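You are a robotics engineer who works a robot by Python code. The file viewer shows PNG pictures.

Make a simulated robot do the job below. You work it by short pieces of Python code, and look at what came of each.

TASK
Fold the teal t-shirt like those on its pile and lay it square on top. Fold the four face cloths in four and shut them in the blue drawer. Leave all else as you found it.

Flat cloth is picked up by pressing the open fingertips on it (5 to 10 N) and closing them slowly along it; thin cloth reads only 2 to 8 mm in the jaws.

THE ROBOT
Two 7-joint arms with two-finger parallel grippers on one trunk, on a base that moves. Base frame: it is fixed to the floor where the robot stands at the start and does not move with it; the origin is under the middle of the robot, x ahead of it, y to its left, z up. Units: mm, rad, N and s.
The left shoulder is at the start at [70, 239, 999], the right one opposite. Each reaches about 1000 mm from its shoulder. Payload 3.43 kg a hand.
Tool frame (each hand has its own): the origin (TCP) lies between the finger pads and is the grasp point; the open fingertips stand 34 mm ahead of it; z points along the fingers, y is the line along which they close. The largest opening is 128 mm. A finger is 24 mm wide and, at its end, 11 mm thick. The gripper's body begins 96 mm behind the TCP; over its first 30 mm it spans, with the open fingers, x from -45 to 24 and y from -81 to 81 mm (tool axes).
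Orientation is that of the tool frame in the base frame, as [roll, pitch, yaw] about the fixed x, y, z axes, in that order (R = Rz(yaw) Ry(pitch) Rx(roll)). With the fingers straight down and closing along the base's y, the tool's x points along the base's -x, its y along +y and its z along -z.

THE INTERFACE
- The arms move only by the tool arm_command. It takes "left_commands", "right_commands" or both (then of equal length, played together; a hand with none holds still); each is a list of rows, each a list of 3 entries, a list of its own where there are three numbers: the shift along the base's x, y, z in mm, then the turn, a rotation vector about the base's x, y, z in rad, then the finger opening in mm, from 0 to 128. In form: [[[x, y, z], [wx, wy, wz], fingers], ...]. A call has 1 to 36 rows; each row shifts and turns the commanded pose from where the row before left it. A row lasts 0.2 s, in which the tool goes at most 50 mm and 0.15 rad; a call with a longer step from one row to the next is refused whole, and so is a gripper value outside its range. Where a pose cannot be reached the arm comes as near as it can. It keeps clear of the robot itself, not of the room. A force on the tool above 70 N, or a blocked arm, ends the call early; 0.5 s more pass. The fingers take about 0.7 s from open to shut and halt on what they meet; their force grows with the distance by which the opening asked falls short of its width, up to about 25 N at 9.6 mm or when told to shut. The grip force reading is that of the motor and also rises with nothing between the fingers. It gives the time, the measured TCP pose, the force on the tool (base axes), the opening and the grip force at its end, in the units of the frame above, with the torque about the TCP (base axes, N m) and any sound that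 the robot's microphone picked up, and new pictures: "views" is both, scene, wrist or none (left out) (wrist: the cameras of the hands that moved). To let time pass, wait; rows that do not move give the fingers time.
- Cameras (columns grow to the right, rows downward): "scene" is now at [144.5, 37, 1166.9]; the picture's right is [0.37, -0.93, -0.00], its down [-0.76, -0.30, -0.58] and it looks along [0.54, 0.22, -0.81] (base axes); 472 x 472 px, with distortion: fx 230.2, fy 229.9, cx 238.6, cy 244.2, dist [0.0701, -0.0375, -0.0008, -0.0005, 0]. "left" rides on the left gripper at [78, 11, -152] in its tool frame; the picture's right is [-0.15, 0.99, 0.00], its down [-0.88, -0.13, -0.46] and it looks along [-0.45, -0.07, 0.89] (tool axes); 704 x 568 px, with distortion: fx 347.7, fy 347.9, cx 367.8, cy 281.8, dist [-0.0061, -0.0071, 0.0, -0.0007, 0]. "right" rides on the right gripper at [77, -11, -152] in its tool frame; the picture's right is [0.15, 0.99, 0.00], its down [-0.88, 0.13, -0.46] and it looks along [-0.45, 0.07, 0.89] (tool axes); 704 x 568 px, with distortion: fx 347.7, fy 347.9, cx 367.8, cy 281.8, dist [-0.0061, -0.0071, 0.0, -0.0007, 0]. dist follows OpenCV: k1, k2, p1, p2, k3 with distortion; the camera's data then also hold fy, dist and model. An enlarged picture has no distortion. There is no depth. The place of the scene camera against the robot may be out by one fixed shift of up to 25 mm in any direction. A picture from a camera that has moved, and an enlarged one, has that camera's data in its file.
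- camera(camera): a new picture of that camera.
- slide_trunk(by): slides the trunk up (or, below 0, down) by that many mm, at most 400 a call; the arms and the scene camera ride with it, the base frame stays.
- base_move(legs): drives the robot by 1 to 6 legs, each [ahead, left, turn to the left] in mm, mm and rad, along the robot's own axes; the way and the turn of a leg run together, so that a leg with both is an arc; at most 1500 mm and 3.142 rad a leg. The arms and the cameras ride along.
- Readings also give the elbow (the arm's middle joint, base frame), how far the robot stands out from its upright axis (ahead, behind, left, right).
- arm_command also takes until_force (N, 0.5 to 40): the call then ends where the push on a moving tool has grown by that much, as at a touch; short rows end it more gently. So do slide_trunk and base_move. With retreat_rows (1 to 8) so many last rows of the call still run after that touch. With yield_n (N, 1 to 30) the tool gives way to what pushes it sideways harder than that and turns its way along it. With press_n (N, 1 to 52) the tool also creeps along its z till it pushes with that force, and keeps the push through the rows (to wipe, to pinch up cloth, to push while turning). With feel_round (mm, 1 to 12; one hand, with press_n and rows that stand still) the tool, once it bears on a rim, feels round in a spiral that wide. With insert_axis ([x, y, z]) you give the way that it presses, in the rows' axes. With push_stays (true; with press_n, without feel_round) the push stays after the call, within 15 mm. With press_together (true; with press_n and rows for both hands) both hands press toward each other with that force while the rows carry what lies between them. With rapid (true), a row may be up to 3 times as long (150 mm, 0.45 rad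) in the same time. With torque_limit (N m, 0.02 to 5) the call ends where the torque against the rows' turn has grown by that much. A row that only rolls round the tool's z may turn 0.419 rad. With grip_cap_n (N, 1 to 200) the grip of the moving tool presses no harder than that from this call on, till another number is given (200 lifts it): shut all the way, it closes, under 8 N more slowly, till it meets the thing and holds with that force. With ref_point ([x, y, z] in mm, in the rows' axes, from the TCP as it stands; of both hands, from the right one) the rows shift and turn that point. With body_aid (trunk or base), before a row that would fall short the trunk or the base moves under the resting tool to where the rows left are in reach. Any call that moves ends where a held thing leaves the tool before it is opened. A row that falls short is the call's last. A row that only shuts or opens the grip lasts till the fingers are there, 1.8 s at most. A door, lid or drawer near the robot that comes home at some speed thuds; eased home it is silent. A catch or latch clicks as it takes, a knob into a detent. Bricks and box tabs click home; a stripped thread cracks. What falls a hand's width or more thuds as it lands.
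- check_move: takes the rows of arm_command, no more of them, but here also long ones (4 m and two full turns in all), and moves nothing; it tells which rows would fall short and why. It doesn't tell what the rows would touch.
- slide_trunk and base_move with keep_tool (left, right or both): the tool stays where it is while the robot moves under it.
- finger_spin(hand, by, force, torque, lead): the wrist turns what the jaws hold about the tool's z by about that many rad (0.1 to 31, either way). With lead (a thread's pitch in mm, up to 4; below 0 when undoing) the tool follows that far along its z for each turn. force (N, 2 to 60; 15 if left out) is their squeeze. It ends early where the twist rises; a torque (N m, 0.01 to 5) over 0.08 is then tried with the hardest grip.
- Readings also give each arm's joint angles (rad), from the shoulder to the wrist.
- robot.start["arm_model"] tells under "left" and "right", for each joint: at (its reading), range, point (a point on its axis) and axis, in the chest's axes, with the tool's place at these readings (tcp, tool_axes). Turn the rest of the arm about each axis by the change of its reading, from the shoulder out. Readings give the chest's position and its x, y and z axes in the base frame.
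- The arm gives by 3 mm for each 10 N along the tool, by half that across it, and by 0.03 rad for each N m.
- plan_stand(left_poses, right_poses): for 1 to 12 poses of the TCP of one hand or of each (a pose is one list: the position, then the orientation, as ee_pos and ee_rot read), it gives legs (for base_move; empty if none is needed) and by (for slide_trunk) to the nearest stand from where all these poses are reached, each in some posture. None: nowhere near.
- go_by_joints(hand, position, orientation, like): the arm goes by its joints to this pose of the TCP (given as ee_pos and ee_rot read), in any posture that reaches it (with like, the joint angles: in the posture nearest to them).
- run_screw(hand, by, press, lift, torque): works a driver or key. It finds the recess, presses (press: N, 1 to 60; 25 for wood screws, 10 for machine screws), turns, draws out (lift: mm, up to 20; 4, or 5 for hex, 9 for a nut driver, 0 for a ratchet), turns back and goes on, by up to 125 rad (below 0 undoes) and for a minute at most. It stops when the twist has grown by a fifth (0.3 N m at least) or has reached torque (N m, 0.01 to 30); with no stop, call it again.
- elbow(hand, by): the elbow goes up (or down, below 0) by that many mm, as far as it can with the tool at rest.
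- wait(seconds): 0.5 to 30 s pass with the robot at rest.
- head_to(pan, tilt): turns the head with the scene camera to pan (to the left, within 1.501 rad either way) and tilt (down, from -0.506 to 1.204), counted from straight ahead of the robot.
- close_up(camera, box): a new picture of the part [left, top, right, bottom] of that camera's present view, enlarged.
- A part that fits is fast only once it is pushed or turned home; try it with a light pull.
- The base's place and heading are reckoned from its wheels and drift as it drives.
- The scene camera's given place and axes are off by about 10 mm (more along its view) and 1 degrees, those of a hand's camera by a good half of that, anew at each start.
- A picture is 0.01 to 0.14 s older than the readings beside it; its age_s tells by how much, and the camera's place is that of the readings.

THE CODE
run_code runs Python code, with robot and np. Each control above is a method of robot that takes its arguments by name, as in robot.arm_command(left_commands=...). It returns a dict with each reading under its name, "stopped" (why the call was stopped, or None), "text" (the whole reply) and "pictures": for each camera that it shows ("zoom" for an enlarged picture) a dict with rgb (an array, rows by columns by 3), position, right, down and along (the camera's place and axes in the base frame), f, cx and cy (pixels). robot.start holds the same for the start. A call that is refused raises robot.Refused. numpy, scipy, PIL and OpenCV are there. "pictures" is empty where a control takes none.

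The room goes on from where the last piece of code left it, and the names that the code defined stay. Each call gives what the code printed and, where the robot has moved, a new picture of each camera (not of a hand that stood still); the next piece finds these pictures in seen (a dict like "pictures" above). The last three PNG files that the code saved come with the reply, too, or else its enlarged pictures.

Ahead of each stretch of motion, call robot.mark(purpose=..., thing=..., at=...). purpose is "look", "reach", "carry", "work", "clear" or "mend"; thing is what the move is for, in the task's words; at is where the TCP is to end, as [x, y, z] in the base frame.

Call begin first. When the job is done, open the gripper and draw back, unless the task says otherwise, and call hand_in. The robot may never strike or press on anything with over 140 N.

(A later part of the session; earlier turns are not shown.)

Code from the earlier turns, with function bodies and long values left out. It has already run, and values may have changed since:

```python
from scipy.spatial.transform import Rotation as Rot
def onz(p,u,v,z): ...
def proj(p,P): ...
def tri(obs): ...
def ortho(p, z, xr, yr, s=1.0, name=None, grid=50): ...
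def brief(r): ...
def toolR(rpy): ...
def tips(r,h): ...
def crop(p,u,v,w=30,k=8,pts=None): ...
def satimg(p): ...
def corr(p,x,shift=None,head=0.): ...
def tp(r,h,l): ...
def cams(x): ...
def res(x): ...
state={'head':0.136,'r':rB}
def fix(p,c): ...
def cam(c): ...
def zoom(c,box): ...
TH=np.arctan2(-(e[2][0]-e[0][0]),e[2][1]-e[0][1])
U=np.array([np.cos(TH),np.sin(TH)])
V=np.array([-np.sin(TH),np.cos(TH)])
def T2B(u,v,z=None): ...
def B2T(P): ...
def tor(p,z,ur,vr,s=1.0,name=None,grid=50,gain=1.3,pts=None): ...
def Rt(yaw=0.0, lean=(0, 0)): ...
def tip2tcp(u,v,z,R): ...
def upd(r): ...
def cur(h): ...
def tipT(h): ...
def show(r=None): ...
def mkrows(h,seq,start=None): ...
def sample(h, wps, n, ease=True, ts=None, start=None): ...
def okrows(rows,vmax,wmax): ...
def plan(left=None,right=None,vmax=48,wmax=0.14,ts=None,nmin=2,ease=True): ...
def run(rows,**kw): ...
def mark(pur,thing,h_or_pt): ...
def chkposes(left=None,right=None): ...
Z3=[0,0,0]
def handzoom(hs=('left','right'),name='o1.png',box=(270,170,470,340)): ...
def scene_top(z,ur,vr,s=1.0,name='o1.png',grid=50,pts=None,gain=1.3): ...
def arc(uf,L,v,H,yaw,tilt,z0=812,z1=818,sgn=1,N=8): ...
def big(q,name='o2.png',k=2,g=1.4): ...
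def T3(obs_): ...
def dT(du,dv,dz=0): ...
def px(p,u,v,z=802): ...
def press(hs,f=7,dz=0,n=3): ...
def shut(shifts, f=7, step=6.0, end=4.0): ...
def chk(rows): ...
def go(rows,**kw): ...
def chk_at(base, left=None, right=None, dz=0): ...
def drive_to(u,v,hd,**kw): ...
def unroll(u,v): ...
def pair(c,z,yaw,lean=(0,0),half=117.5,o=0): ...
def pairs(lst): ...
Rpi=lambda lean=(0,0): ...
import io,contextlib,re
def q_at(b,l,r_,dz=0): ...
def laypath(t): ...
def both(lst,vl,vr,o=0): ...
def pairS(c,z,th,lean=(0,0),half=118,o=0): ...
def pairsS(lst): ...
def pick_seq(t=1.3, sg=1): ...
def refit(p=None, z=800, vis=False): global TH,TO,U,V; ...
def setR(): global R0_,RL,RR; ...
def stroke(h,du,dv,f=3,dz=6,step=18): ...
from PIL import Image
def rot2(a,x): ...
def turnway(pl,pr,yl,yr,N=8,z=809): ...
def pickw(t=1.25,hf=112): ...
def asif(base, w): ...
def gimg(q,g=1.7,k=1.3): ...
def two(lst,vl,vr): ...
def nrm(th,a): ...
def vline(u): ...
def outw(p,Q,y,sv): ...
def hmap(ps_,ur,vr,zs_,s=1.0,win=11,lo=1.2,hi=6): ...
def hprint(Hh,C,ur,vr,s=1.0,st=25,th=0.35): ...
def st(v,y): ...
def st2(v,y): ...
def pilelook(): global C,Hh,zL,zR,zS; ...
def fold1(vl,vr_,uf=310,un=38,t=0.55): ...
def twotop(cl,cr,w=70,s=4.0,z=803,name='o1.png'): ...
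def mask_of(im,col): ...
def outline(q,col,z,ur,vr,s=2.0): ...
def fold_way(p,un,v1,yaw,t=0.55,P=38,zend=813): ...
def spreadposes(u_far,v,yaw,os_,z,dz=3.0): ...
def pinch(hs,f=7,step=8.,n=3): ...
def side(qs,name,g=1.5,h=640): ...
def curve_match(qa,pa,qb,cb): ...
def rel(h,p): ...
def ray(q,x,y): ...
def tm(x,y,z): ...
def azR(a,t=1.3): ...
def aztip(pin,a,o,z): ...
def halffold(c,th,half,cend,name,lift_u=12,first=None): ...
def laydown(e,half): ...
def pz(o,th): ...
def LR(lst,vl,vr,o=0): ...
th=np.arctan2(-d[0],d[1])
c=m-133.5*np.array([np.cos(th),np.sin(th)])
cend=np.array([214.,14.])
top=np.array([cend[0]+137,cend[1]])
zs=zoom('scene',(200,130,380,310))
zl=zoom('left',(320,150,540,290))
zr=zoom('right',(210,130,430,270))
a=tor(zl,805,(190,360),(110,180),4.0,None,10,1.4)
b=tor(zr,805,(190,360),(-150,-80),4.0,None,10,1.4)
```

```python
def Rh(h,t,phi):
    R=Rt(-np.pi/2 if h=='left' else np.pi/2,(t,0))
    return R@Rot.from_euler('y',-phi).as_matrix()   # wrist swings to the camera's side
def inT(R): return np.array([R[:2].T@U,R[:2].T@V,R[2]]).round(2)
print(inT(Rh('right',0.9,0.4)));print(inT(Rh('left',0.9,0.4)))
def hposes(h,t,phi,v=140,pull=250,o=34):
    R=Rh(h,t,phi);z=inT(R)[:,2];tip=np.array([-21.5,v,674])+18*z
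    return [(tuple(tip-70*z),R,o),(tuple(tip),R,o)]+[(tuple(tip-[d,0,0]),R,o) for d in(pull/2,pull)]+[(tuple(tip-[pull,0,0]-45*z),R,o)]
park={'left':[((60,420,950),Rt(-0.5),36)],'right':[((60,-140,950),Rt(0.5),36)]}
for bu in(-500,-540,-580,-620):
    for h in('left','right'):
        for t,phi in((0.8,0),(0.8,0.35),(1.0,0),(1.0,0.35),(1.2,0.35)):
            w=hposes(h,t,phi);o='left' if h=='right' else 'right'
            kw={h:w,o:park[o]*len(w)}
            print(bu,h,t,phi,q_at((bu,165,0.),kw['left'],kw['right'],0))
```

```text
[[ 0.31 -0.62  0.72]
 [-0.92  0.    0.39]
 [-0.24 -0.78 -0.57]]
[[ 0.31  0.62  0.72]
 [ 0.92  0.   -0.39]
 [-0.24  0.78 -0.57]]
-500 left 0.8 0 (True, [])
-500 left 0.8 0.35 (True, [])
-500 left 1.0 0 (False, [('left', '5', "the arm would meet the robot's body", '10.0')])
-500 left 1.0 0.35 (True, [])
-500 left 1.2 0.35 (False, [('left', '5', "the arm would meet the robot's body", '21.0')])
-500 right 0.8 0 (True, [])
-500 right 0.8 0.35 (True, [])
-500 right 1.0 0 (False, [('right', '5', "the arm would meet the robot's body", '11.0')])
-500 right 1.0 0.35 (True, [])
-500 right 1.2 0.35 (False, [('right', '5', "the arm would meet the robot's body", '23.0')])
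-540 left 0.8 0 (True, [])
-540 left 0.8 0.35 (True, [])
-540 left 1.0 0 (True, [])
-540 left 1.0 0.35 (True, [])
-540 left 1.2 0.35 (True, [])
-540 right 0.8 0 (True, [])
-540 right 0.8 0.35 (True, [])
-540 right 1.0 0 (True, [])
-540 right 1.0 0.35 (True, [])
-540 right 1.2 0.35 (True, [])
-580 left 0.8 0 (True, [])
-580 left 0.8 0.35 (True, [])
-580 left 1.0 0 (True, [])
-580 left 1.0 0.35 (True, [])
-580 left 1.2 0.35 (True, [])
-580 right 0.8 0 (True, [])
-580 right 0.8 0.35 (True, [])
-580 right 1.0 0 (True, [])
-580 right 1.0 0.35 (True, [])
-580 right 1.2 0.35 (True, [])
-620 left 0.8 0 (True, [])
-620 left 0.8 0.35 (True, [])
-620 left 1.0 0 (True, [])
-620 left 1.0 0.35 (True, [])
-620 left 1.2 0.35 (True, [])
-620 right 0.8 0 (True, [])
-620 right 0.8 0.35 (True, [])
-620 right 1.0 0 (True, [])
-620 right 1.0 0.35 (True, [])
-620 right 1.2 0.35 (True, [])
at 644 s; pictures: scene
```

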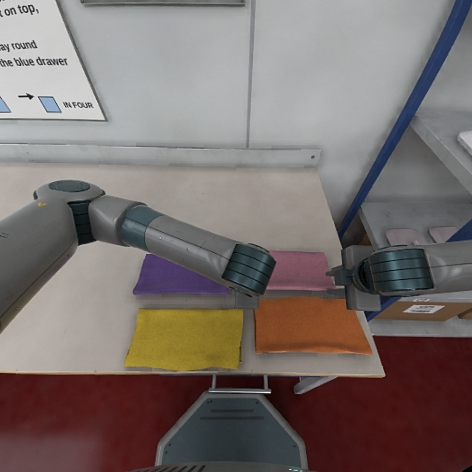

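```python
def layposes(sg,u,vend,zf):
    # sg=+1: free edges toward +v
    return [((u,vend+sg*dv,zf+dz),Rt(0,(0,sg*t)),0) for dv,dz,t in[(137,200,0),(137,140,0),(117,122,0.05),(90,96,0.15),(50,58,0.28),(17,28,0.38),(0,16,0.42)]]
for bu in(-470,-500,-520):
    for h,cs,sg,ve in(('left',[(255,305),(77,271)],1,190),('right',[(272,12),(111,-26)],-1,90)):
        o='left' if h=='right' else 'right'
        for cc in cs:
            w=[((cc[0],cc[1],860),Rt(0),40),((cc[0],cc[1],806),Rt(0),40),((cc[0],cc[1],950),Rt(0),0),((-105,ve+sg*137,950),Rt(0),0)]+layposes(sg,-105,ve,645)
            kw={h:w,o:{'left':[((100,420,950),Rt(0),36)],'right':[((100,-140,950),Rt(0),36)]}[o]*len(w)}
            print(bu,h,cc,q_at((bu,150,0.),kw['left'],kw['right'],0))
```

```text
-470 left (255, 305) (False, [('left', '4, 5', 'joint 4 at its end ', '15.0')])
-470 left (77, 271) (False, [('left', '4, 5', 'joint 4 at its end ', '16.0')])
-470 right (272, 12) (False, [('right', '4, 5', 'joint 4 at its end ', '17.0')])
-470 right (111, -26) (False, [('right', '4, 5', 'joint 4 at its end ', '17.0')])
-500 left (255, 305) (True, [])
-500 left (77, 271) (True, [])
-500 right (272, 12) (True, [])
-500 right (111, -26) (True, [])
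-520 left (255, 305) (True, [])
-520 left (77, 271) (True, [])
-520 right (272, 12) (True, [])
-520 right (111, -26) (True, [])
at 644 s; pictures: scene
```

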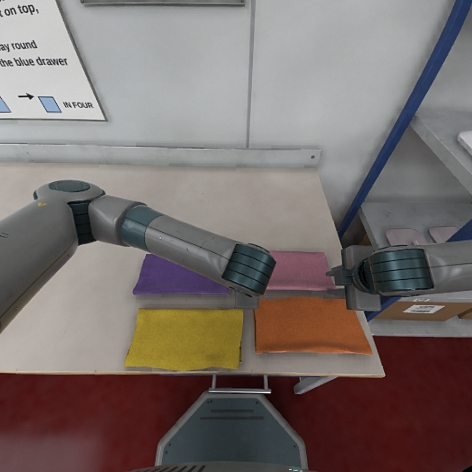

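```python
mark('reach','blue drawer: handle',(-70,140,880))
rows=plan(left=[((205,140,865),Rt(-np.pi/2,(0.5,0)),34),((200,155,885),Rt(-np.pi/2,(0.6,0)),34)],right=[((250,-85,880),Rt(1.2,(0.3,0)),38),((368,-11,905),Rt(0),40)],vmax=45)
r=go(rows)
if not r['stopped']:
    r=drive_to(-515,150,0.0)
    refit();setR();show()
    print(B2T(state['r']['robot x, y, heading'][:2]),state['r']['robot x, y, heading'][2]-TH)
```

```text
rows 14 every row is in reach
t 647.1 stopped None
  left tip [200.2 154.4 885.3] z-axis [ 0.56 -0.   -0.83] F [-0.8, 0.6, 1.6] M [-0.15, 0.06, -0.04] open 35.7 gf 0.1 q [ 1.45  0.11 -1.94  2.35  0.76 -1.79  0.71]
  right tip [367.5 -11.5 904.8] z-axis [-0.01 -0.01 -1.  ] F [-0.1, -0.1, 0.3] M [0.01, -0.05, -0.04] open 39.1 gf 0.1 q [ 1.49  0.62 -1.63  1.71  1.49 -1.48  1.1 ]
t 649.6 stopped None
  left tip [-50.9 136.3 884.9] z-axis [ 0.56 -0.01 -0.83] F [-0.8, 0.8, 1.6] M [-0.18, 0.07, -0.08] open 35.7 gf 0.2 q [ 1.45  0.11 -1.94  2.35  0.76 -1.79  0.71]
  right tip [115.1 -31.3 904.2] z-axis [-0.01 -0.01 -1.  ] F [0.6, 0.1, 0.5] M [-0.03, 0.07, -0.02] open 39.1 gf 0.0 q [ 1.49  0.62 -1.63  1.71  1.49 -1.48  1.1 ]
base [-508.1  153.9] -0.006
edge u at robot 1.1 slope -0.0023 n 112 sd 0.3 span -84..787
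t 649.6 stopped None
  left tip [-52.  136.4 884.9] z-axis [ 0.56 -0.01 -0.83] F [-0.8, 0.8, 1.6] M [-0.18, 0.07, -0.08] open 35.7 gf 0.2 q [ 1.45  0.11 -1.94  2.35  0.76 -1.79  0.71]
  right tip [113.5 -31.6 904.2] z-axis [-0.01 -0.01 -1.  ] F [0.6, 0.1, 0.5] M [-0.03, 0.07, -0.02] open 39.1 gf 0.0 q [ 1.49  0.62 -1.63  1.71  1.49 -1.48  1.1 ]
[-509.217  155.057] -0.008252153407933782
at 650 s; pictures: scene, right, left
```

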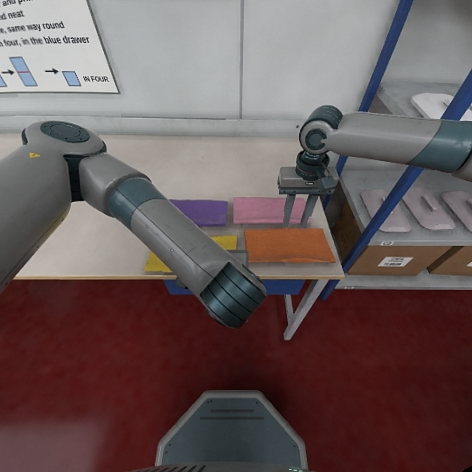

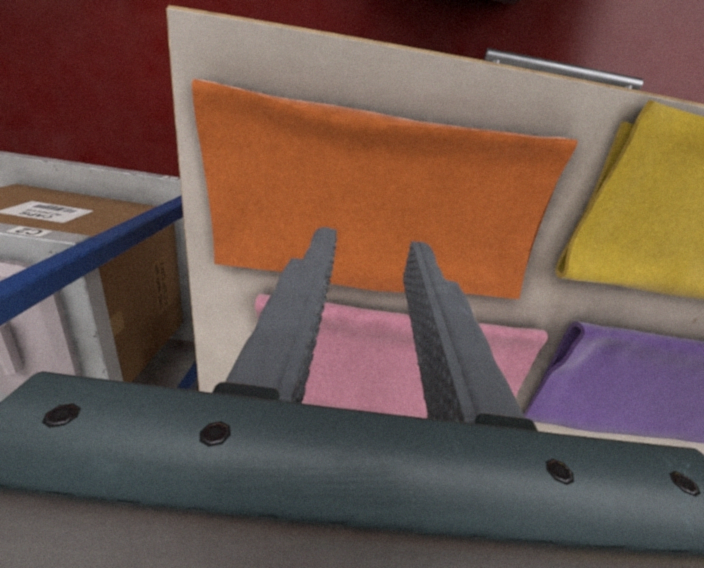

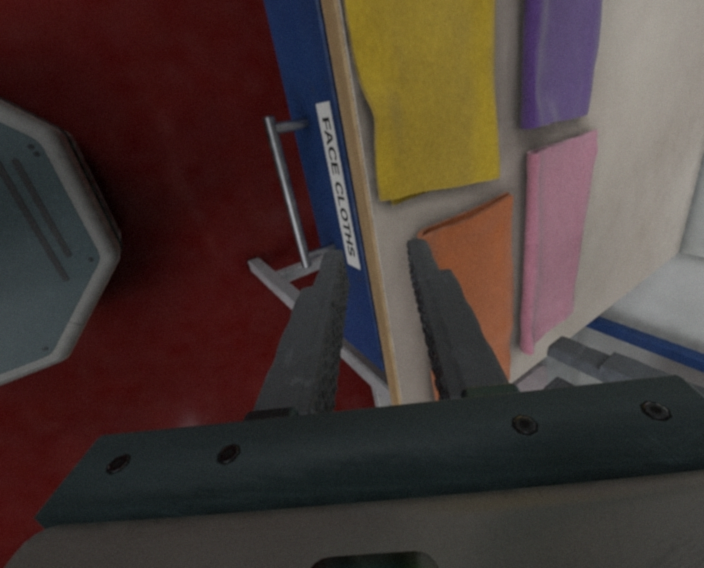

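```python
zl=zoom('left',(220,80,420,300));zr=zoom('right',(470,20,670,120))
big(zl,'o1.png',2,1.8);big(zr,'o2.png',2,1.5);print(zl['rgb'].shape,zr['rgb'].shape)
pr=cam('right');pl=cam('left')
print(T3([(pl,270,118),(pr,643,82)]),T3([(pl,306,268),(pr,487,54)]))
q=scene_top(807,(-20,380),(-190,470),2.0,'o3.png',50)
```

```text
(570, 704, 3) (570, 704, 3)
(array([-21.5, 221.4, 682.5]), [0.4, 0.4]) (array([-22. ,  61. , 677.1]), [1.2, 1.2])
at 650 s; pictures: o1.png, o2.png, o3.png
```

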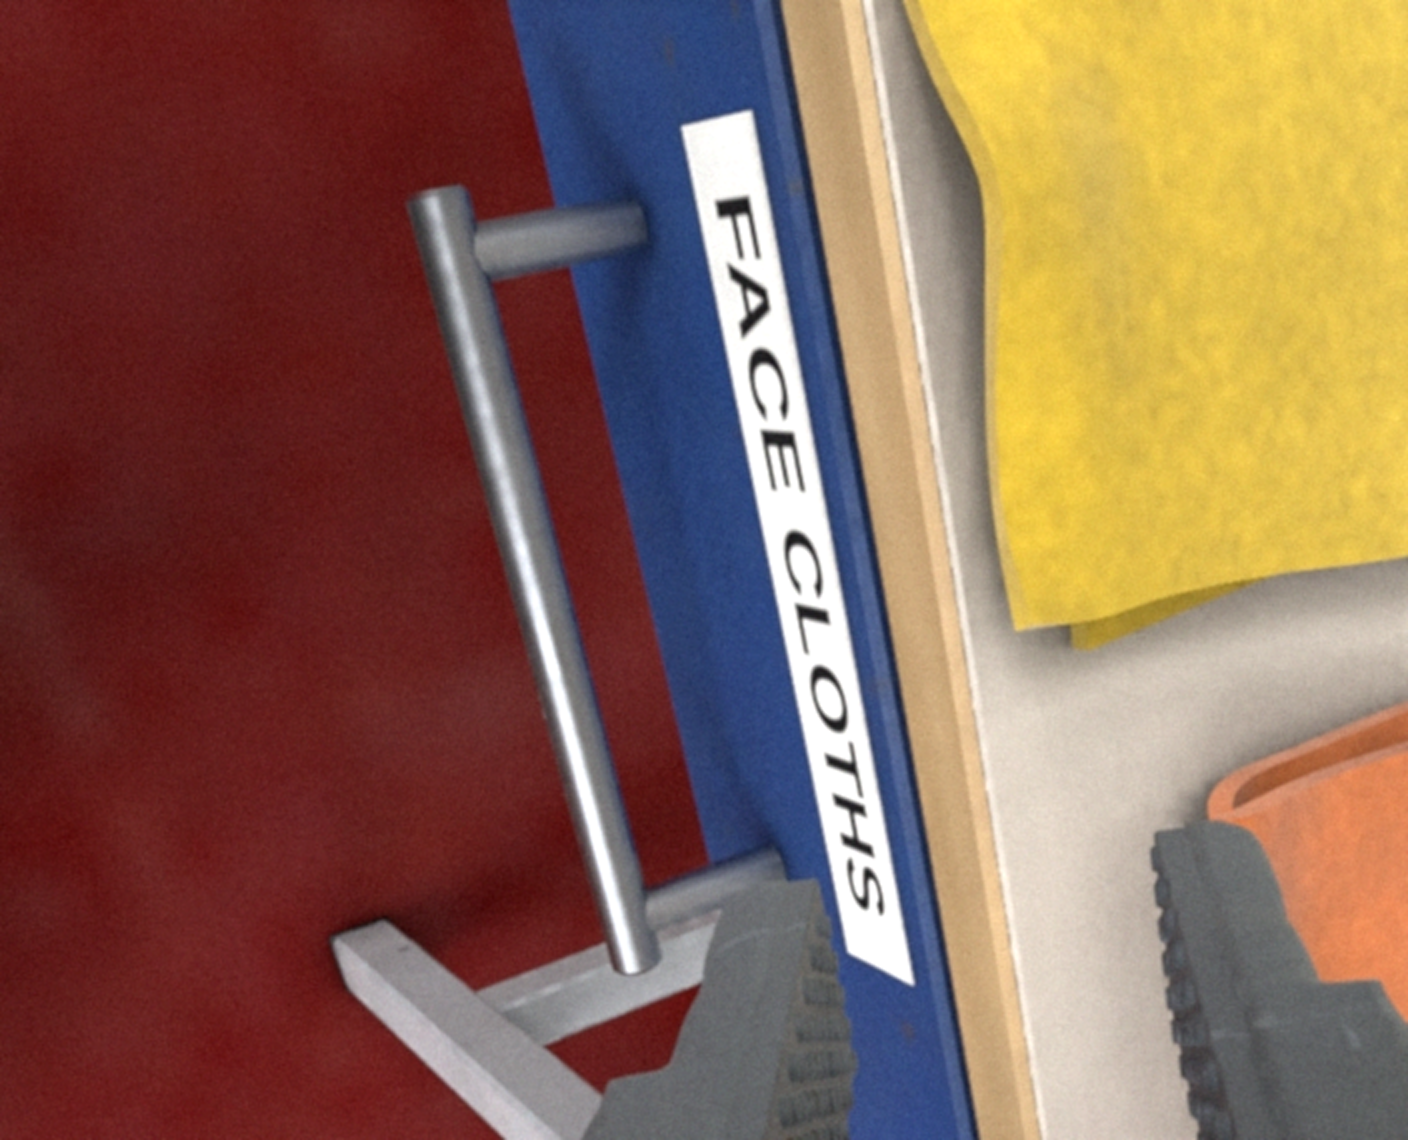

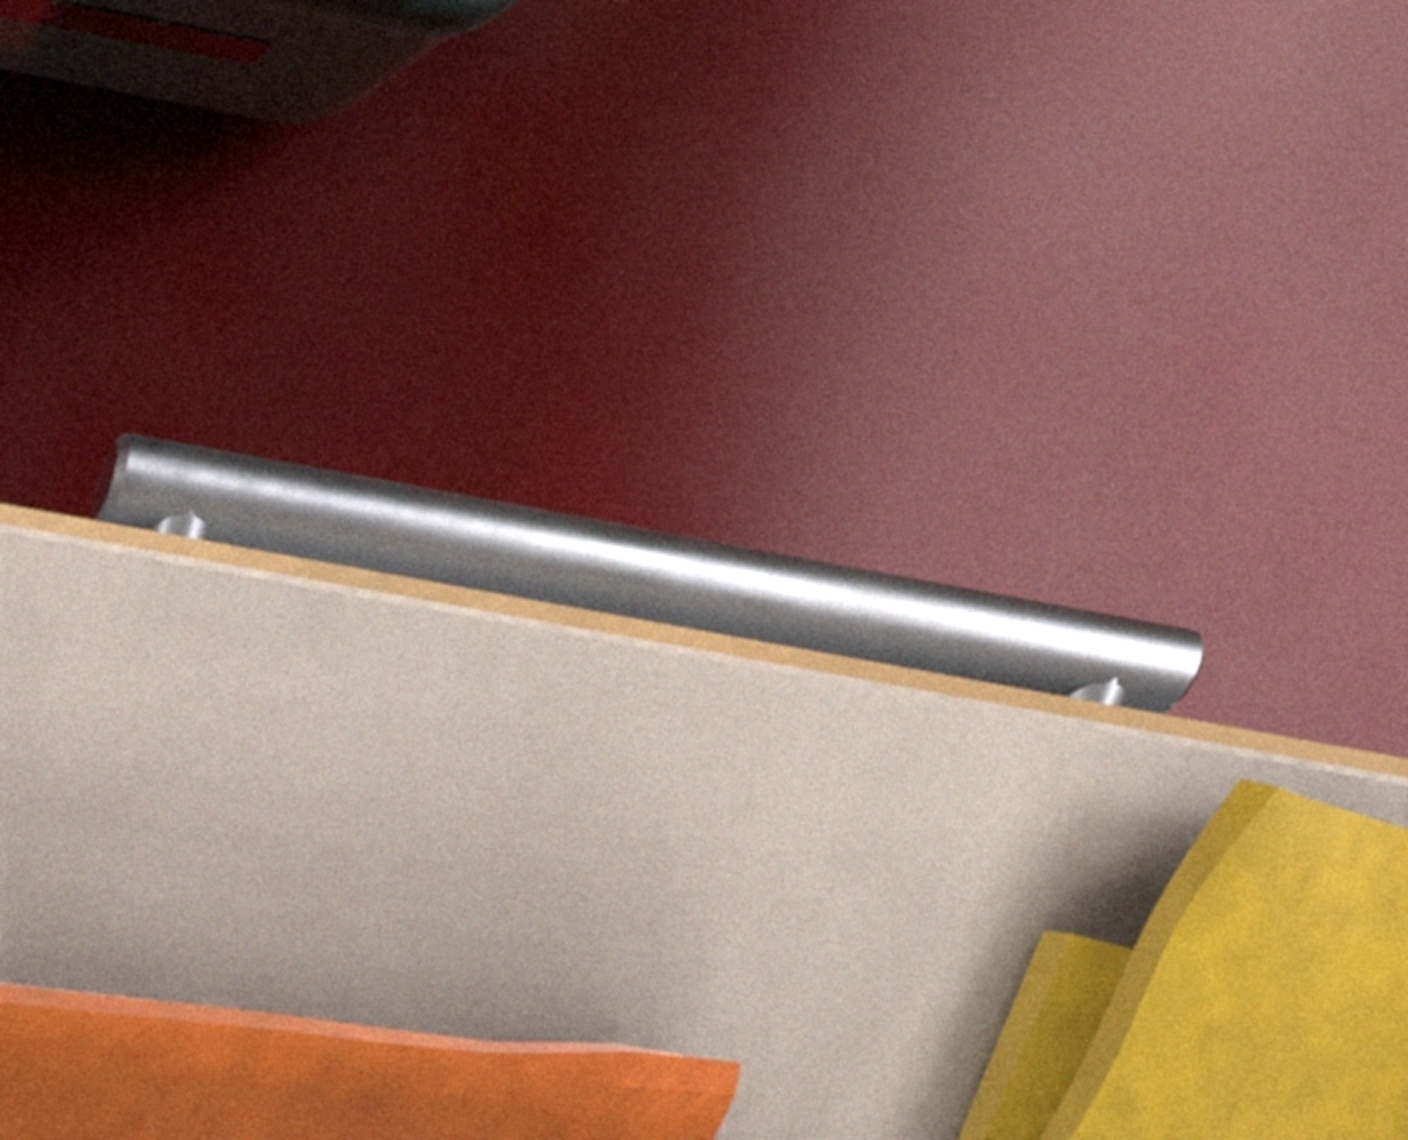

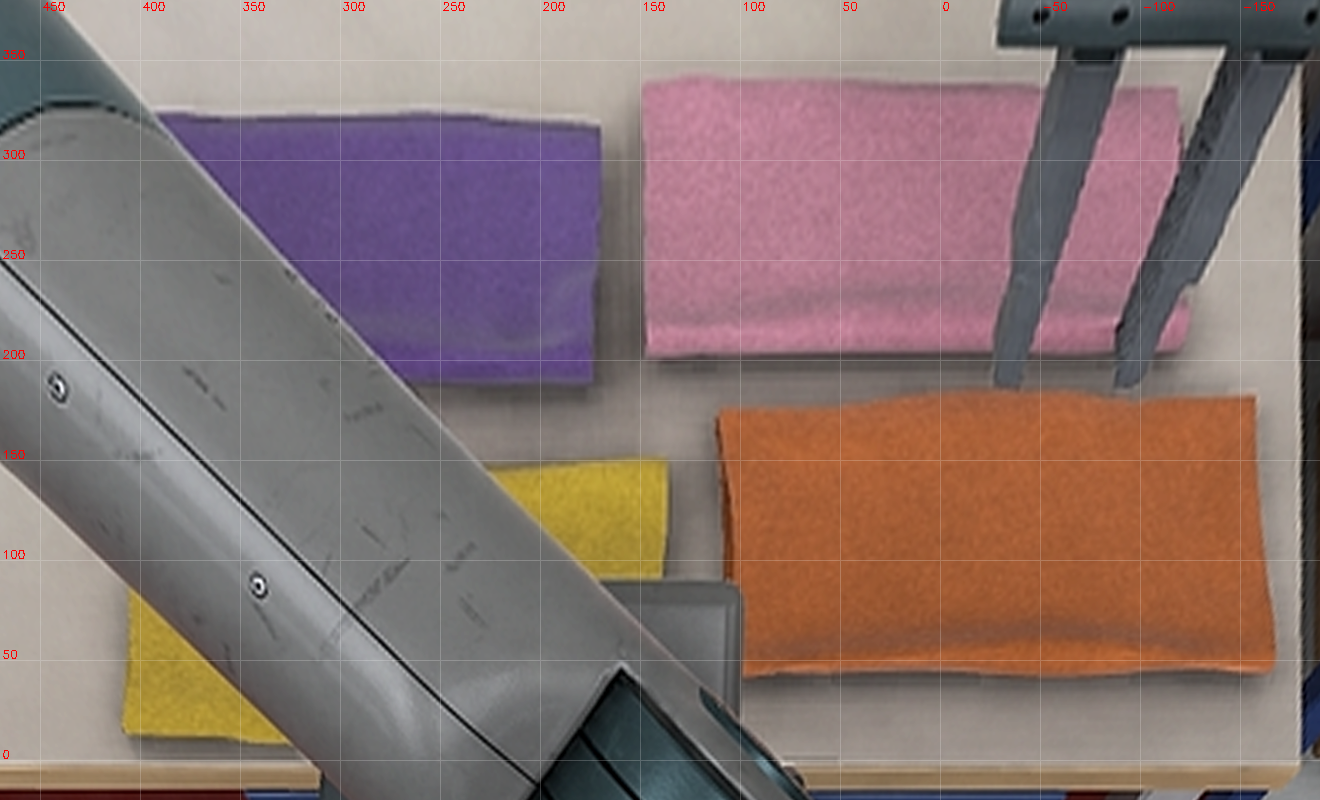

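```python
RH=Rh('left',0.95,0.25);zH=inT(RH)[:,2]
zax=np.array([RH[:2,2]@U,RH[:2,2]@V,RH[2,2]])
bar=np.array([-22.,141.,677.]);pre=bar-30*zax
mark('reach','blue drawer: handle',tuple(bar+18*zax))
r=go(plan(left=[((-66,150,790),Rh('left',0.82,0.15),36),(tuple(pre),RH,40)],vmax=40))
zl=zoom('left',(250,100,500,330));big(zl,'o1.png',2,1.8)
```

```text
rows 7 every row is in reach
t 652.2 stopped None
  left tip [-45.5 148.8 694. ] z-axis [ 0.79 -0.25 -0.56] F [-0.8, 1.5, 2.6] M [-0.16, 0.34, -0.13] open 38.9 gf 0.0 q [ 0.98  0.26 -2.3   2.02 -0.31 -1.61  0.65]
  right tip [113.  -31.3 904.7] z-axis [-0.01 -0.01 -1.  ] F [0.0, -0.3, 0.2] M [0.04, -0.02, -0.03] open 39.1 gf 0.1 q [ 1.49  0.62 -1.63  1.71  1.49 -1.48  1.1 ]
at 652 s; pictures: scene, left, o1.png
```

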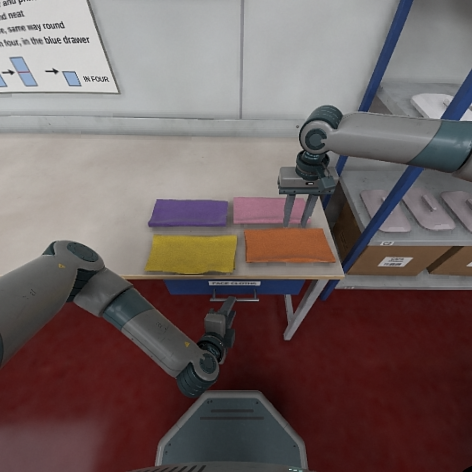

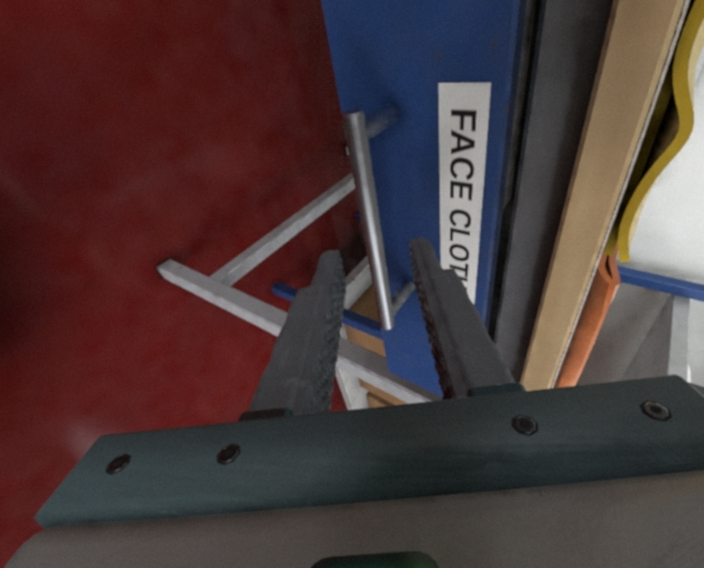

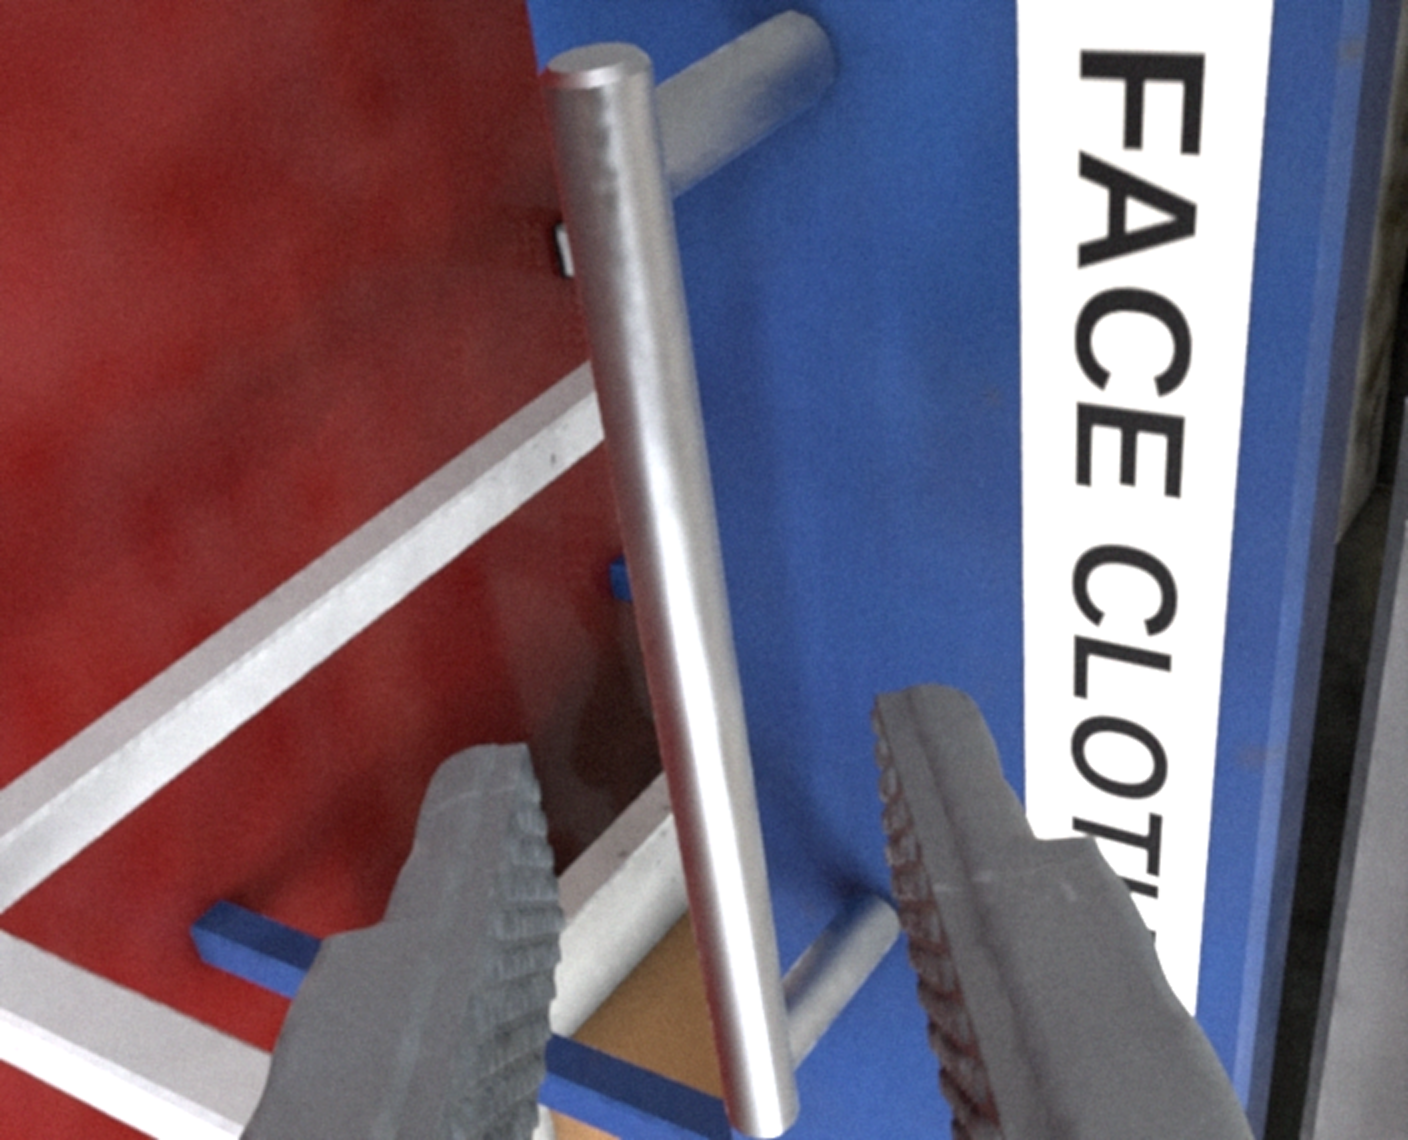

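```python
e1=T3([(zl,598/2,64/2),(pl,270,118),(pr,643,82)]);e2=T3([(zl,762/2,1120/2),(pl,306,268),(pr,487,54)]);print(e1,e2)
bar=(e1[0]+e2[0])/2;print(bar,rel('left',bar))
print('post foot',T3([(zl,812/2,50/2),(pl,303,124)]))
```

```text
(array([-21.5, 223. , 677.7]), [1.7, 2.3, 1.4]) (array([-22. ,  60.9, 675.4]), [0.6, 1.4, 1.4])
[-21.75 141.95 676.55] [ 0.8 -0.4 30.2]
post foot (array([ 13.4, 212.4, 679.1]), [1.5, 1.5])
at 652 s; pictures: none, as the robot has not moved
```

```python
gp=bar+17*zax
r=go(plan(left=[(tuple(bar),RH,30),(tuple(gp),RH,25)],vmax=20))
if not r['stopped']:
    r=run({'left':[[Z3,Z3,0]]})
    if r['left_opening']>6:
        mark('work','blue drawer: pull open',tuple(gp-[250,0,0]))
        r=go({'left':[[dT(-d,0,0),Z3,0] for d in(4,8,12,16,20,20,20,20)]},yield_n=8)
print(r['text'][-500:])
```

```text
rows 3 every row is in reach
t 653.3 stopped None
  left tip [ -8.3 137.  666.7] z-axis [ 0.79 -0.24 -0.56] F [-1.5, 1.4, 2.7] M [-0.16, 0.27, -0.1] open 24.8 gf 0.0 q [ 0.9   0.29 -2.16  1.88 -0.33 -1.45  0.56]
  right tip [113.1 -31.3 904.6] z-axis [-0.01 -0.01 -1.  ] F [0.1, 0.0, 0.1] M [-0.01, -0.01, -0.03] open 39.1 gf 0.1 q [ 1.49  0.62 -1.63  1.71  1.49 -1.48  1.1 ]
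t 654.3 stopped None
  left tip [ -8.9 136.9 665.9] z-axis [ 0.79 -0.24 -0.57] F [-2.3, 2.2, 2.1] M [-0.19, 0.32, -0.15] open 11.3 gf 25.1 q [ 0.9   0.29 -2.16  1.88 -0.33 -1.45  0.56]
  right tip [113.1 -31.1 904.8] z-axis [-0.01 -0.01 -1.  ] F [0.3, 0.1, -0.5] M [-0.03, 0.03, -0.03] open 39.1 gf 0.0 q [ 1.49  0.62 -1.63  1.71  1.49 -1.48  1.1 ]
rows 8 every row is in reach
t 656.5 stopped None
  left tip [-124.6  137.2  666.1] z-axis [ 0.79 -0.24 -0.56] F [4.2, 3.4, 2.2] M [-0.03, 0.42, -0.07] open 11.3 gf 25.5 q [ 0.72  0.27 -2.2   2.   -0.5  -1.69  0.5 ]
  right tip [113.3 -31.1 904.7] z-axis [-0.01 -0.01 -1.  ] F [0.3, -0.1, 0.1] M [0.01, 0.02, -0.03] open 39.1 gf 0.1 q [ 1.49  0.62 -1.63  1.71  1.49 -1.48  1.1 ]
03]
right_opening: 39.1
right_grasp_force: 0.1
right_joint angles: [1.491, 0.62, -1.632, 1.712, 1.489, -1.48, 1.1]
right_elbow: [567.1, -249.0, 1213.0]
left joints allow a turn about the tool's z of: [3.84, -4.014]
trunk travel left (down, up): [-724.0, 216.0]
robot x, y, heading: [44.3, 118.0, 0.199]
stands out: [680.0, 300.0, 400.0, 540.0]
chest position: [52.2, 116.0, 1244.5]
chest axes: [[0.9795, 0.2015, -0.0043], [-0.2015, 0.9795, 0.0005], [0.0043, 0.0003, 1.0]]
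head pan, tilt: [0.0, 0.899]
at 657 s; pictures: scene, left
```

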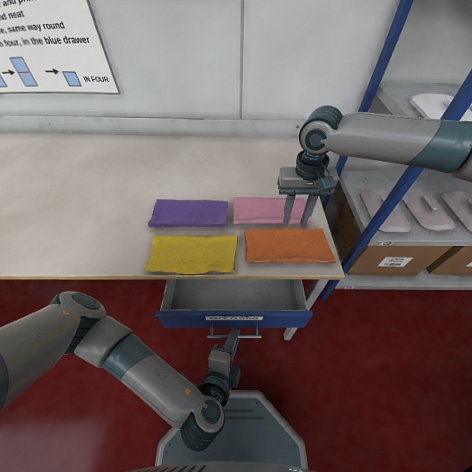

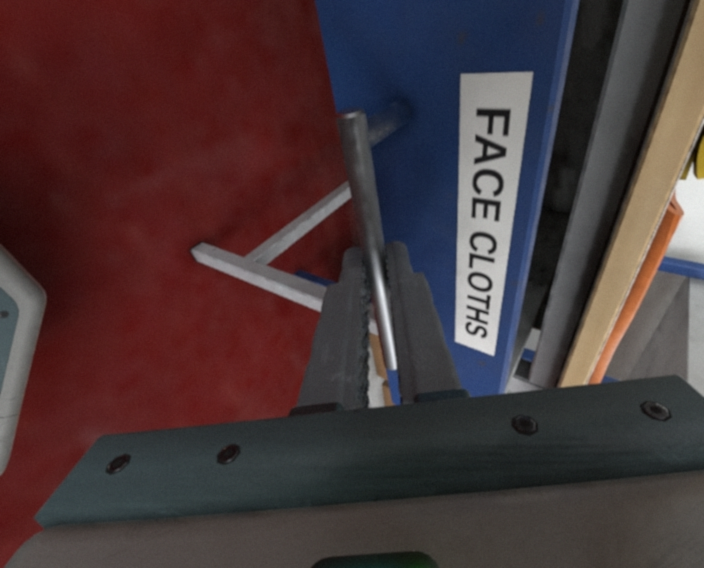

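```python
r=go({'left':[[dT(-d,0,0),Z3,0] for d in(12,20,20,18)]},yield_n=8)
if not r['stopped'] and r['left_contact_force'][0]<12:
    r=go({'left':[[dT(-d,0,0),Z3,0] for d in(15,15,15,15,15)]},until_force=12)
q=scene_top(650,(-300,120),(-150,430),1.8,'o1.png',50,gain=1.8)
```

```text
rows 4 every row is in reach
t 657.9 stopped None
  left tip [-195.1  137.3  666.1] z-axis [ 0.79 -0.24 -0.56] F [4.0, 3.1, 2.5] M [-0.12, 0.33, -0.16] open 11.3 gf 25.5 q [ 0.59  0.25 -2.24  2.03 -0.61 -1.81  0.46]
  right tip [113.2 -31.3 904.7] z-axis [-0.01 -0.01 -1.  ] F [0.1, -0.1, 0.2] M [-0.01, 0.0, -0.03] open 39.1 gf 0.1 q [ 1.49  0.62 -1.63  1.71  1.49 -1.48  1.1 ]
rows 5 every row is in reach
t 661.4 stopped None
  left tip [-269.7  137.5  666.2] z-axis [ 0.79 -0.24 -0.56] F [4.5, 2.8, 2.4] M [-0.08, 0.4, -0.09] open 11.3 gf 24.8 q [ 0.27  0.34 -2.05  2.02 -0.88 -1.73  0.24]
  right tip [113.  -31.3 904.6] z-axis [-0.01 -0.01 -1.  ] F [0.0, 0.2, 0.3] M [-0.05, -0.01, -0.04] open 39.1 gf 0.0 q [ 1.49  0.62 -1.63  1.71  1.49 -1.48  1.1 ]
at 661 s; pictures: scene, left, o1.png
```

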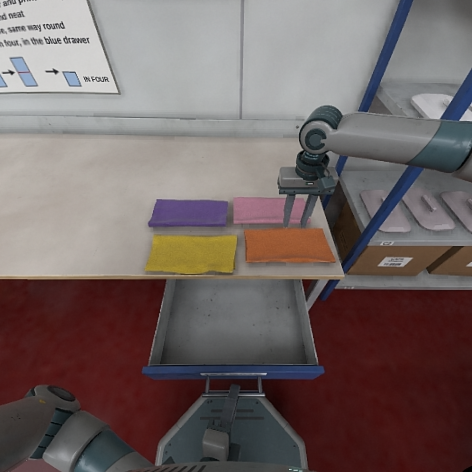

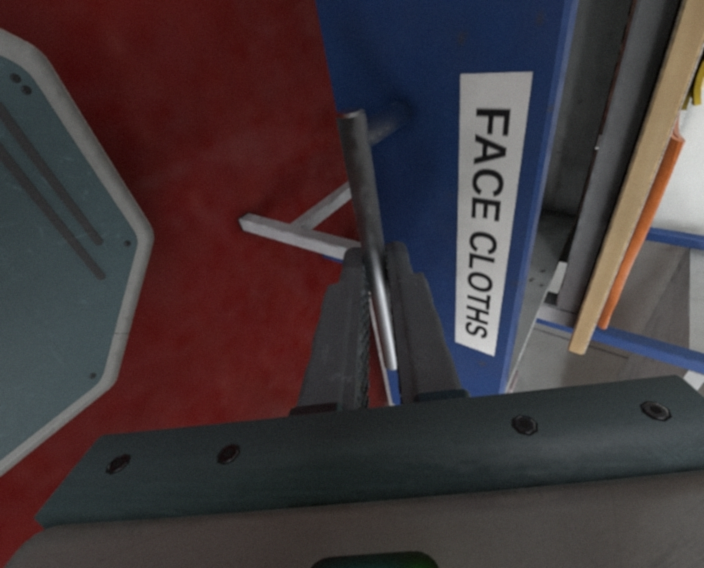

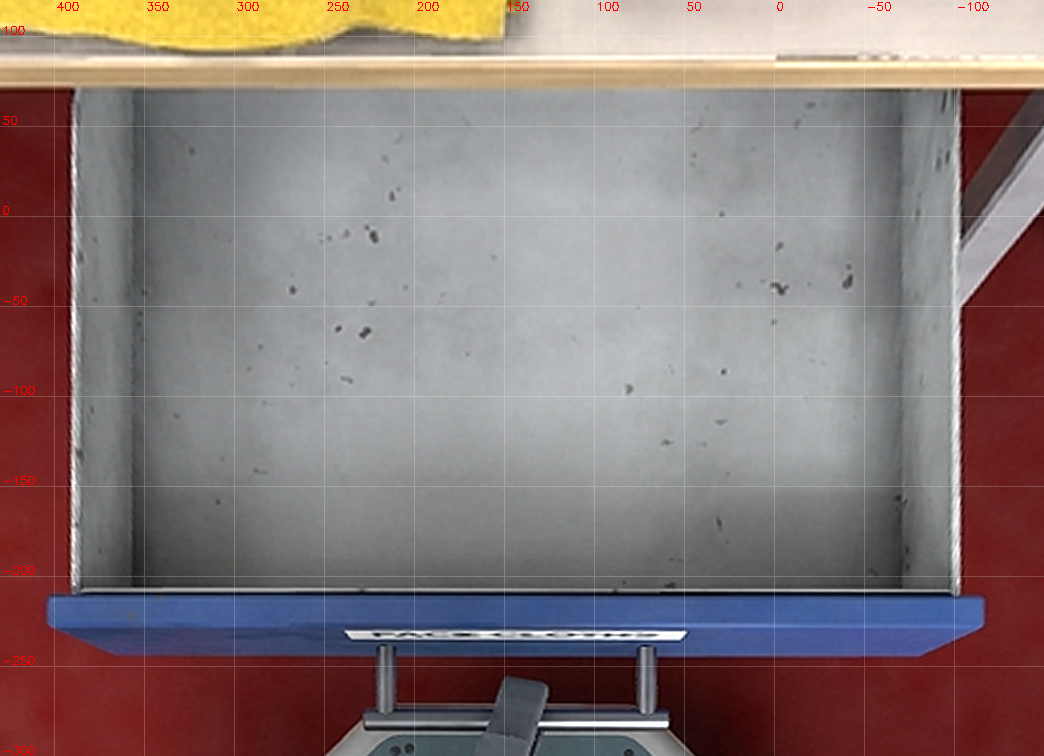

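```python
q=scene_top(807,(-20,380),(-190,470),2.0,'o3.png',50)
for col in('yellow','orange','purple'):
    try: outline(q,col,807,(-20,380),(-190,470))
    except Exception as ex: print(col,ex)
t0=tipT('left')
W=[(tuple(t0-32*zax+[0,0,4]),RH,34),((-300,165,770),Rh('left',0.75,0.2),38),((-215,215,850),Rt(-1.0,(0.35,-0.08)),40),((-50,262,880),Rt(-0.35,(0.08,0)),40),((77,271,862),Rt(0),40)]
rows=plan(left=W,right=[((111,-30,870),Rt(0.02),40)]*1,vmax=45)
print(chk(rows))
```

```text
yellow {'FL': (151, 408), 'FR': (150, 139), 'NL': (16, 408), 'NR': (11, 149)} area 373 rect [ 76. 274.] [274. 149.] 89.9
orange {'FL': (174, 108), 'FR': (180, -156), 'NL': (44, 106), 'NR': (48, -166)} area 359 rect [113. -28.] [141. 276.] 1.2
purple {'FL': (322, 435), 'FR': (314, 172), 'NL': (189, 436), 'NR': (191, 176)} area 347 rect [254. 305.] [271. 137.] 89.7
rows 20 left hand would fall short: row 6, 7, 8, 9, 10, 11, 12, 13, 14, 15, 16, 17 (row 6: joint 4 at its end (1 is at the shoulder); short by 23.0 mm and 0.122 rad; another posture of the arm reaches the last pose; with body_aid the robot looks for a place from which the rows are in reach)
False
at 661 s; pictures: scene, o3.png
```

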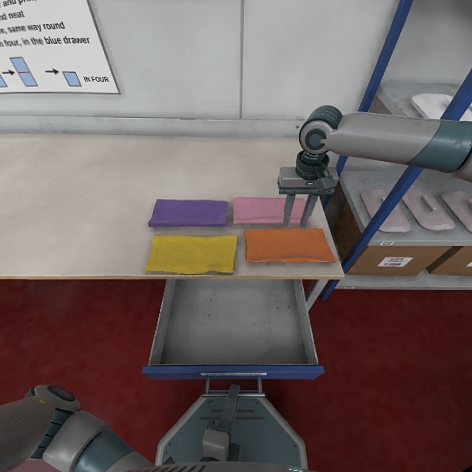

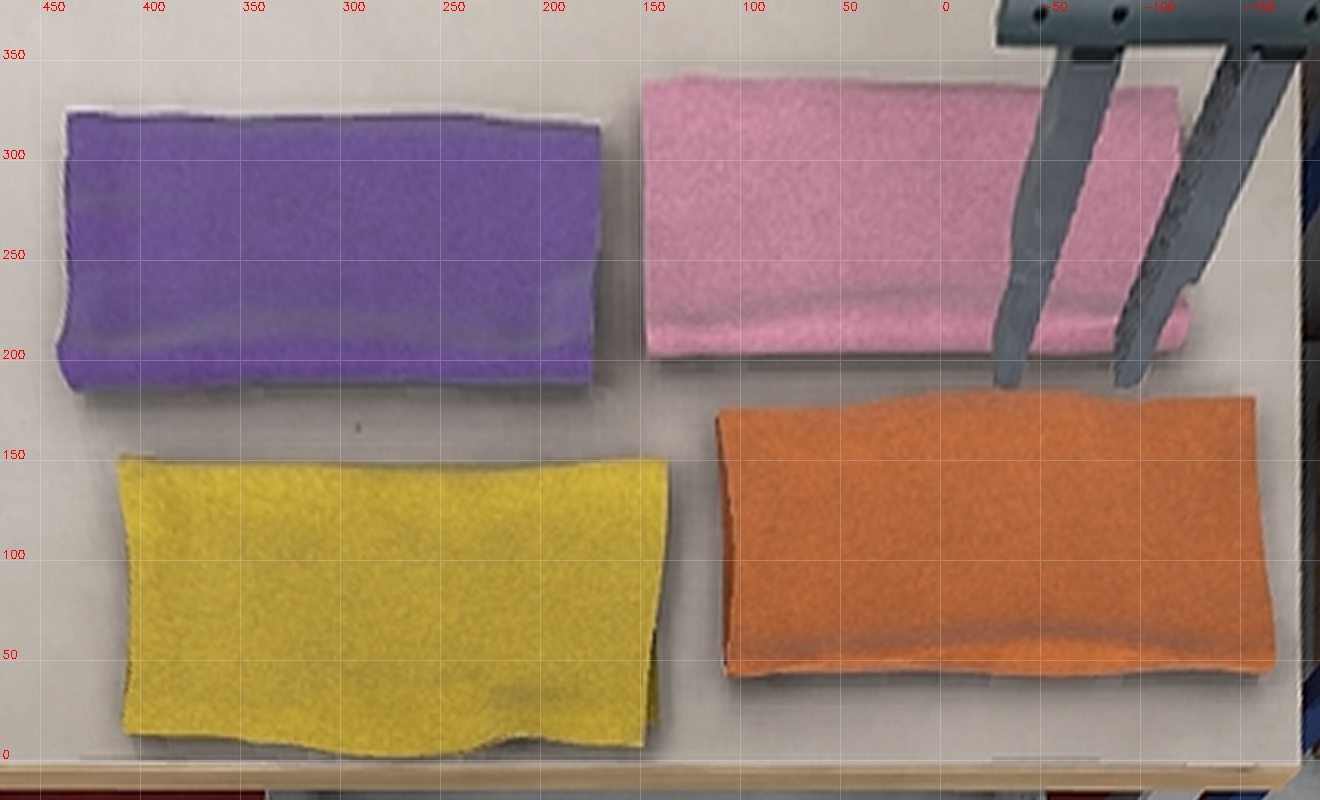

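```python
for vv,ph,l1,l2 in((135,0.1,0.75,0.45),(120,0.0,0.75,0.45),(110,0,0.8,0.6),(100,-0.1,0.8,0.6),(120,0.,0.6,0.3)):
    W=[(tuple(t0-32*zax+[0,0,4]),RH,34),((-295,vv,762),Rh('left',l1,ph),34),((-215,vv,782),Rt(-1.35,(l2,0)),38),((-70,vv+50,835),Rt(-0.7,(0.15,0)),40),((77,274,862),Rt(0),40)]
    rows=plan(left=W,right=[((111,-30,870),Rt(0.02),40)]*1,vmax=45)
    print(vv,ph,l1,l2,chk(rows))
```

```text
rows 19 left hand would fall short: row 6, 7, 8, 9, 10, 11, 12, 13, 14, 15, 16, 17, 18, 19 (row 6: the arm would meet the robot's body; short by 17.0 mm and 0.07 rad; another posture of the arm reaches the last pose; with body_aid the robot looks for a place from which the rows are in reach)
135 0.1 0.75 0.45 False
rows 20 left hand would fall short: row 7, 8, 9, 10, 11, 12, 13, 14, 15, 16, 17, 18, 19, 20 (row 7: the arm would meet the robot's body; short by 33.0 mm and 0.105 rad; another posture of the arm reaches the last pose; with body_aid the robot looks for a place from which the rows are in reach)
120 0.0 0.75 0.45 False
rows 20 left hand would fall short: row 7, 8, 9, 10, 11, 12, 13, 14, 15, 16, 17, 18, 19, 20 (row 7: the arm would meet the robot's body; short by 22.0 mm and 0.07 rad; another posture of the arm reaches the last pose; with body_aid the robot looks for a place from which the rows are in reach)
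110 0 0.8 0.6 False
rows 21 left hand would fall short: row 8, 9, 10, 11, 12, 13, 14, 15, 16, 17, 18, 19, 20, 21 (row 8: the arm would meet the robot's body; short by 26.0 mm and 0.087 rad; another posture of the arm reaches the last pose; with body_aid the robot looks for a place from which the rows are in reach)
100 -0.1 0.8 0.6 False
rows 20 left hand would fall short: row 7, 8, 9, 10, 11, 12, 13, 14, 15, 16, 17, 18, 19, 20 (row 7: the arm would meet the robot's body; short by 31.0 mm and 0.122 rad; another posture of the arm reaches the last pose; with body_aid the robot looks for a place from which the rows are in reach)
120 0.0 0.6 0.3 False
at 661 s; pictures: scene
```

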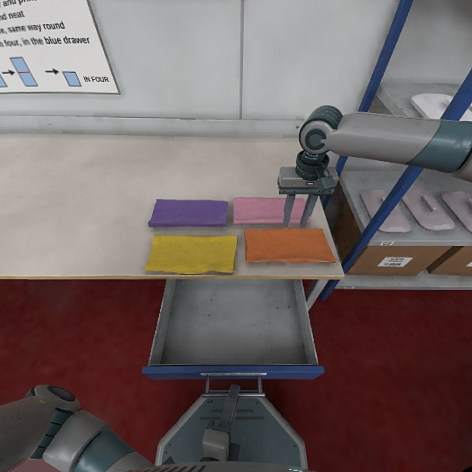

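```python
def qchk(rows):
    s=io.StringIO()
    with contextlib.redirect_stdout(s): ok=chk(rows)
    return ok,s.getvalue()[:230]
for vv,ph,l1,ph2,l2,z2 in((140,0.35,1.1,0.3,0.9,785),(140,0.3,1.0,0.25,0.75,780),(150,0.4,1.2,0.4,1.0,785),(140,0.25,0.95,0.2,0.7,775),(130,0.35,0.95,0.35,0.6,775),(120,0.5,0.9,0.5,0.5,775)):
    W=[(tuple(t0-30*zax+[0,0,4]),RH,30),((-285,vv,760),Rh('left',l1,ph),30),((-190,vv,z2),Rh('left',l2,ph2),34),((-70,vv+40,825),Rt(-0.9,(0.35,-0.1)),40),((77,274,862),Rt(0),40)]
    rows=plan(left=W,right=[((111,-30,870),Rt(0.02),40)]*1,vmax=45)
    print(vv,ph,l1,ph2,l2,qchk(rows))
```

```text
140 0.35 1.1 0.3 0.9 (False, "rows 24 left hand would fall short: row 14, 15, 16, 17, 18, 19, 20, 21, 22, 23, 24 (row 14: the arm would meet the robot's body; short by 11.0 mm and 0.07 rad; another posture of the arm reaches the last pose; with body_aid the ro")
140 0.3 1.0 0.25 0.75 (False, "rows 23 left hand would fall short: row 13, 14, 15, 16, 17, 18, 19, 20, 21, 22, 23 (row 13: the arm would meet the robot's body; short by 13.0 mm and 0.087 rad; another posture of the arm reaches the last pose; with body_aid the r")
150 0.4 1.2 0.4 1.0 (True, 'rows 24 every row is in reach\n')
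140 0.25 0.95 0.2 0.7 (False, "rows 23 left hand would fall short: row 13, 14, 15, 16, 17, 18, 19, 20, 21, 22, 23 (row 13: the arm would meet the robot's body; short by 20.0 mm and 0.105 rad; another posture of the arm reaches the last pose; with body_aid the r")
130 0.35 0.95 0.35 0.6 (True, 'rows 22 every row is in reach\n')
120 0.5 0.9 0.5 0.5 (True, 'rows 23 every row is in reach\n')
at 661 s; pictures: scene
```

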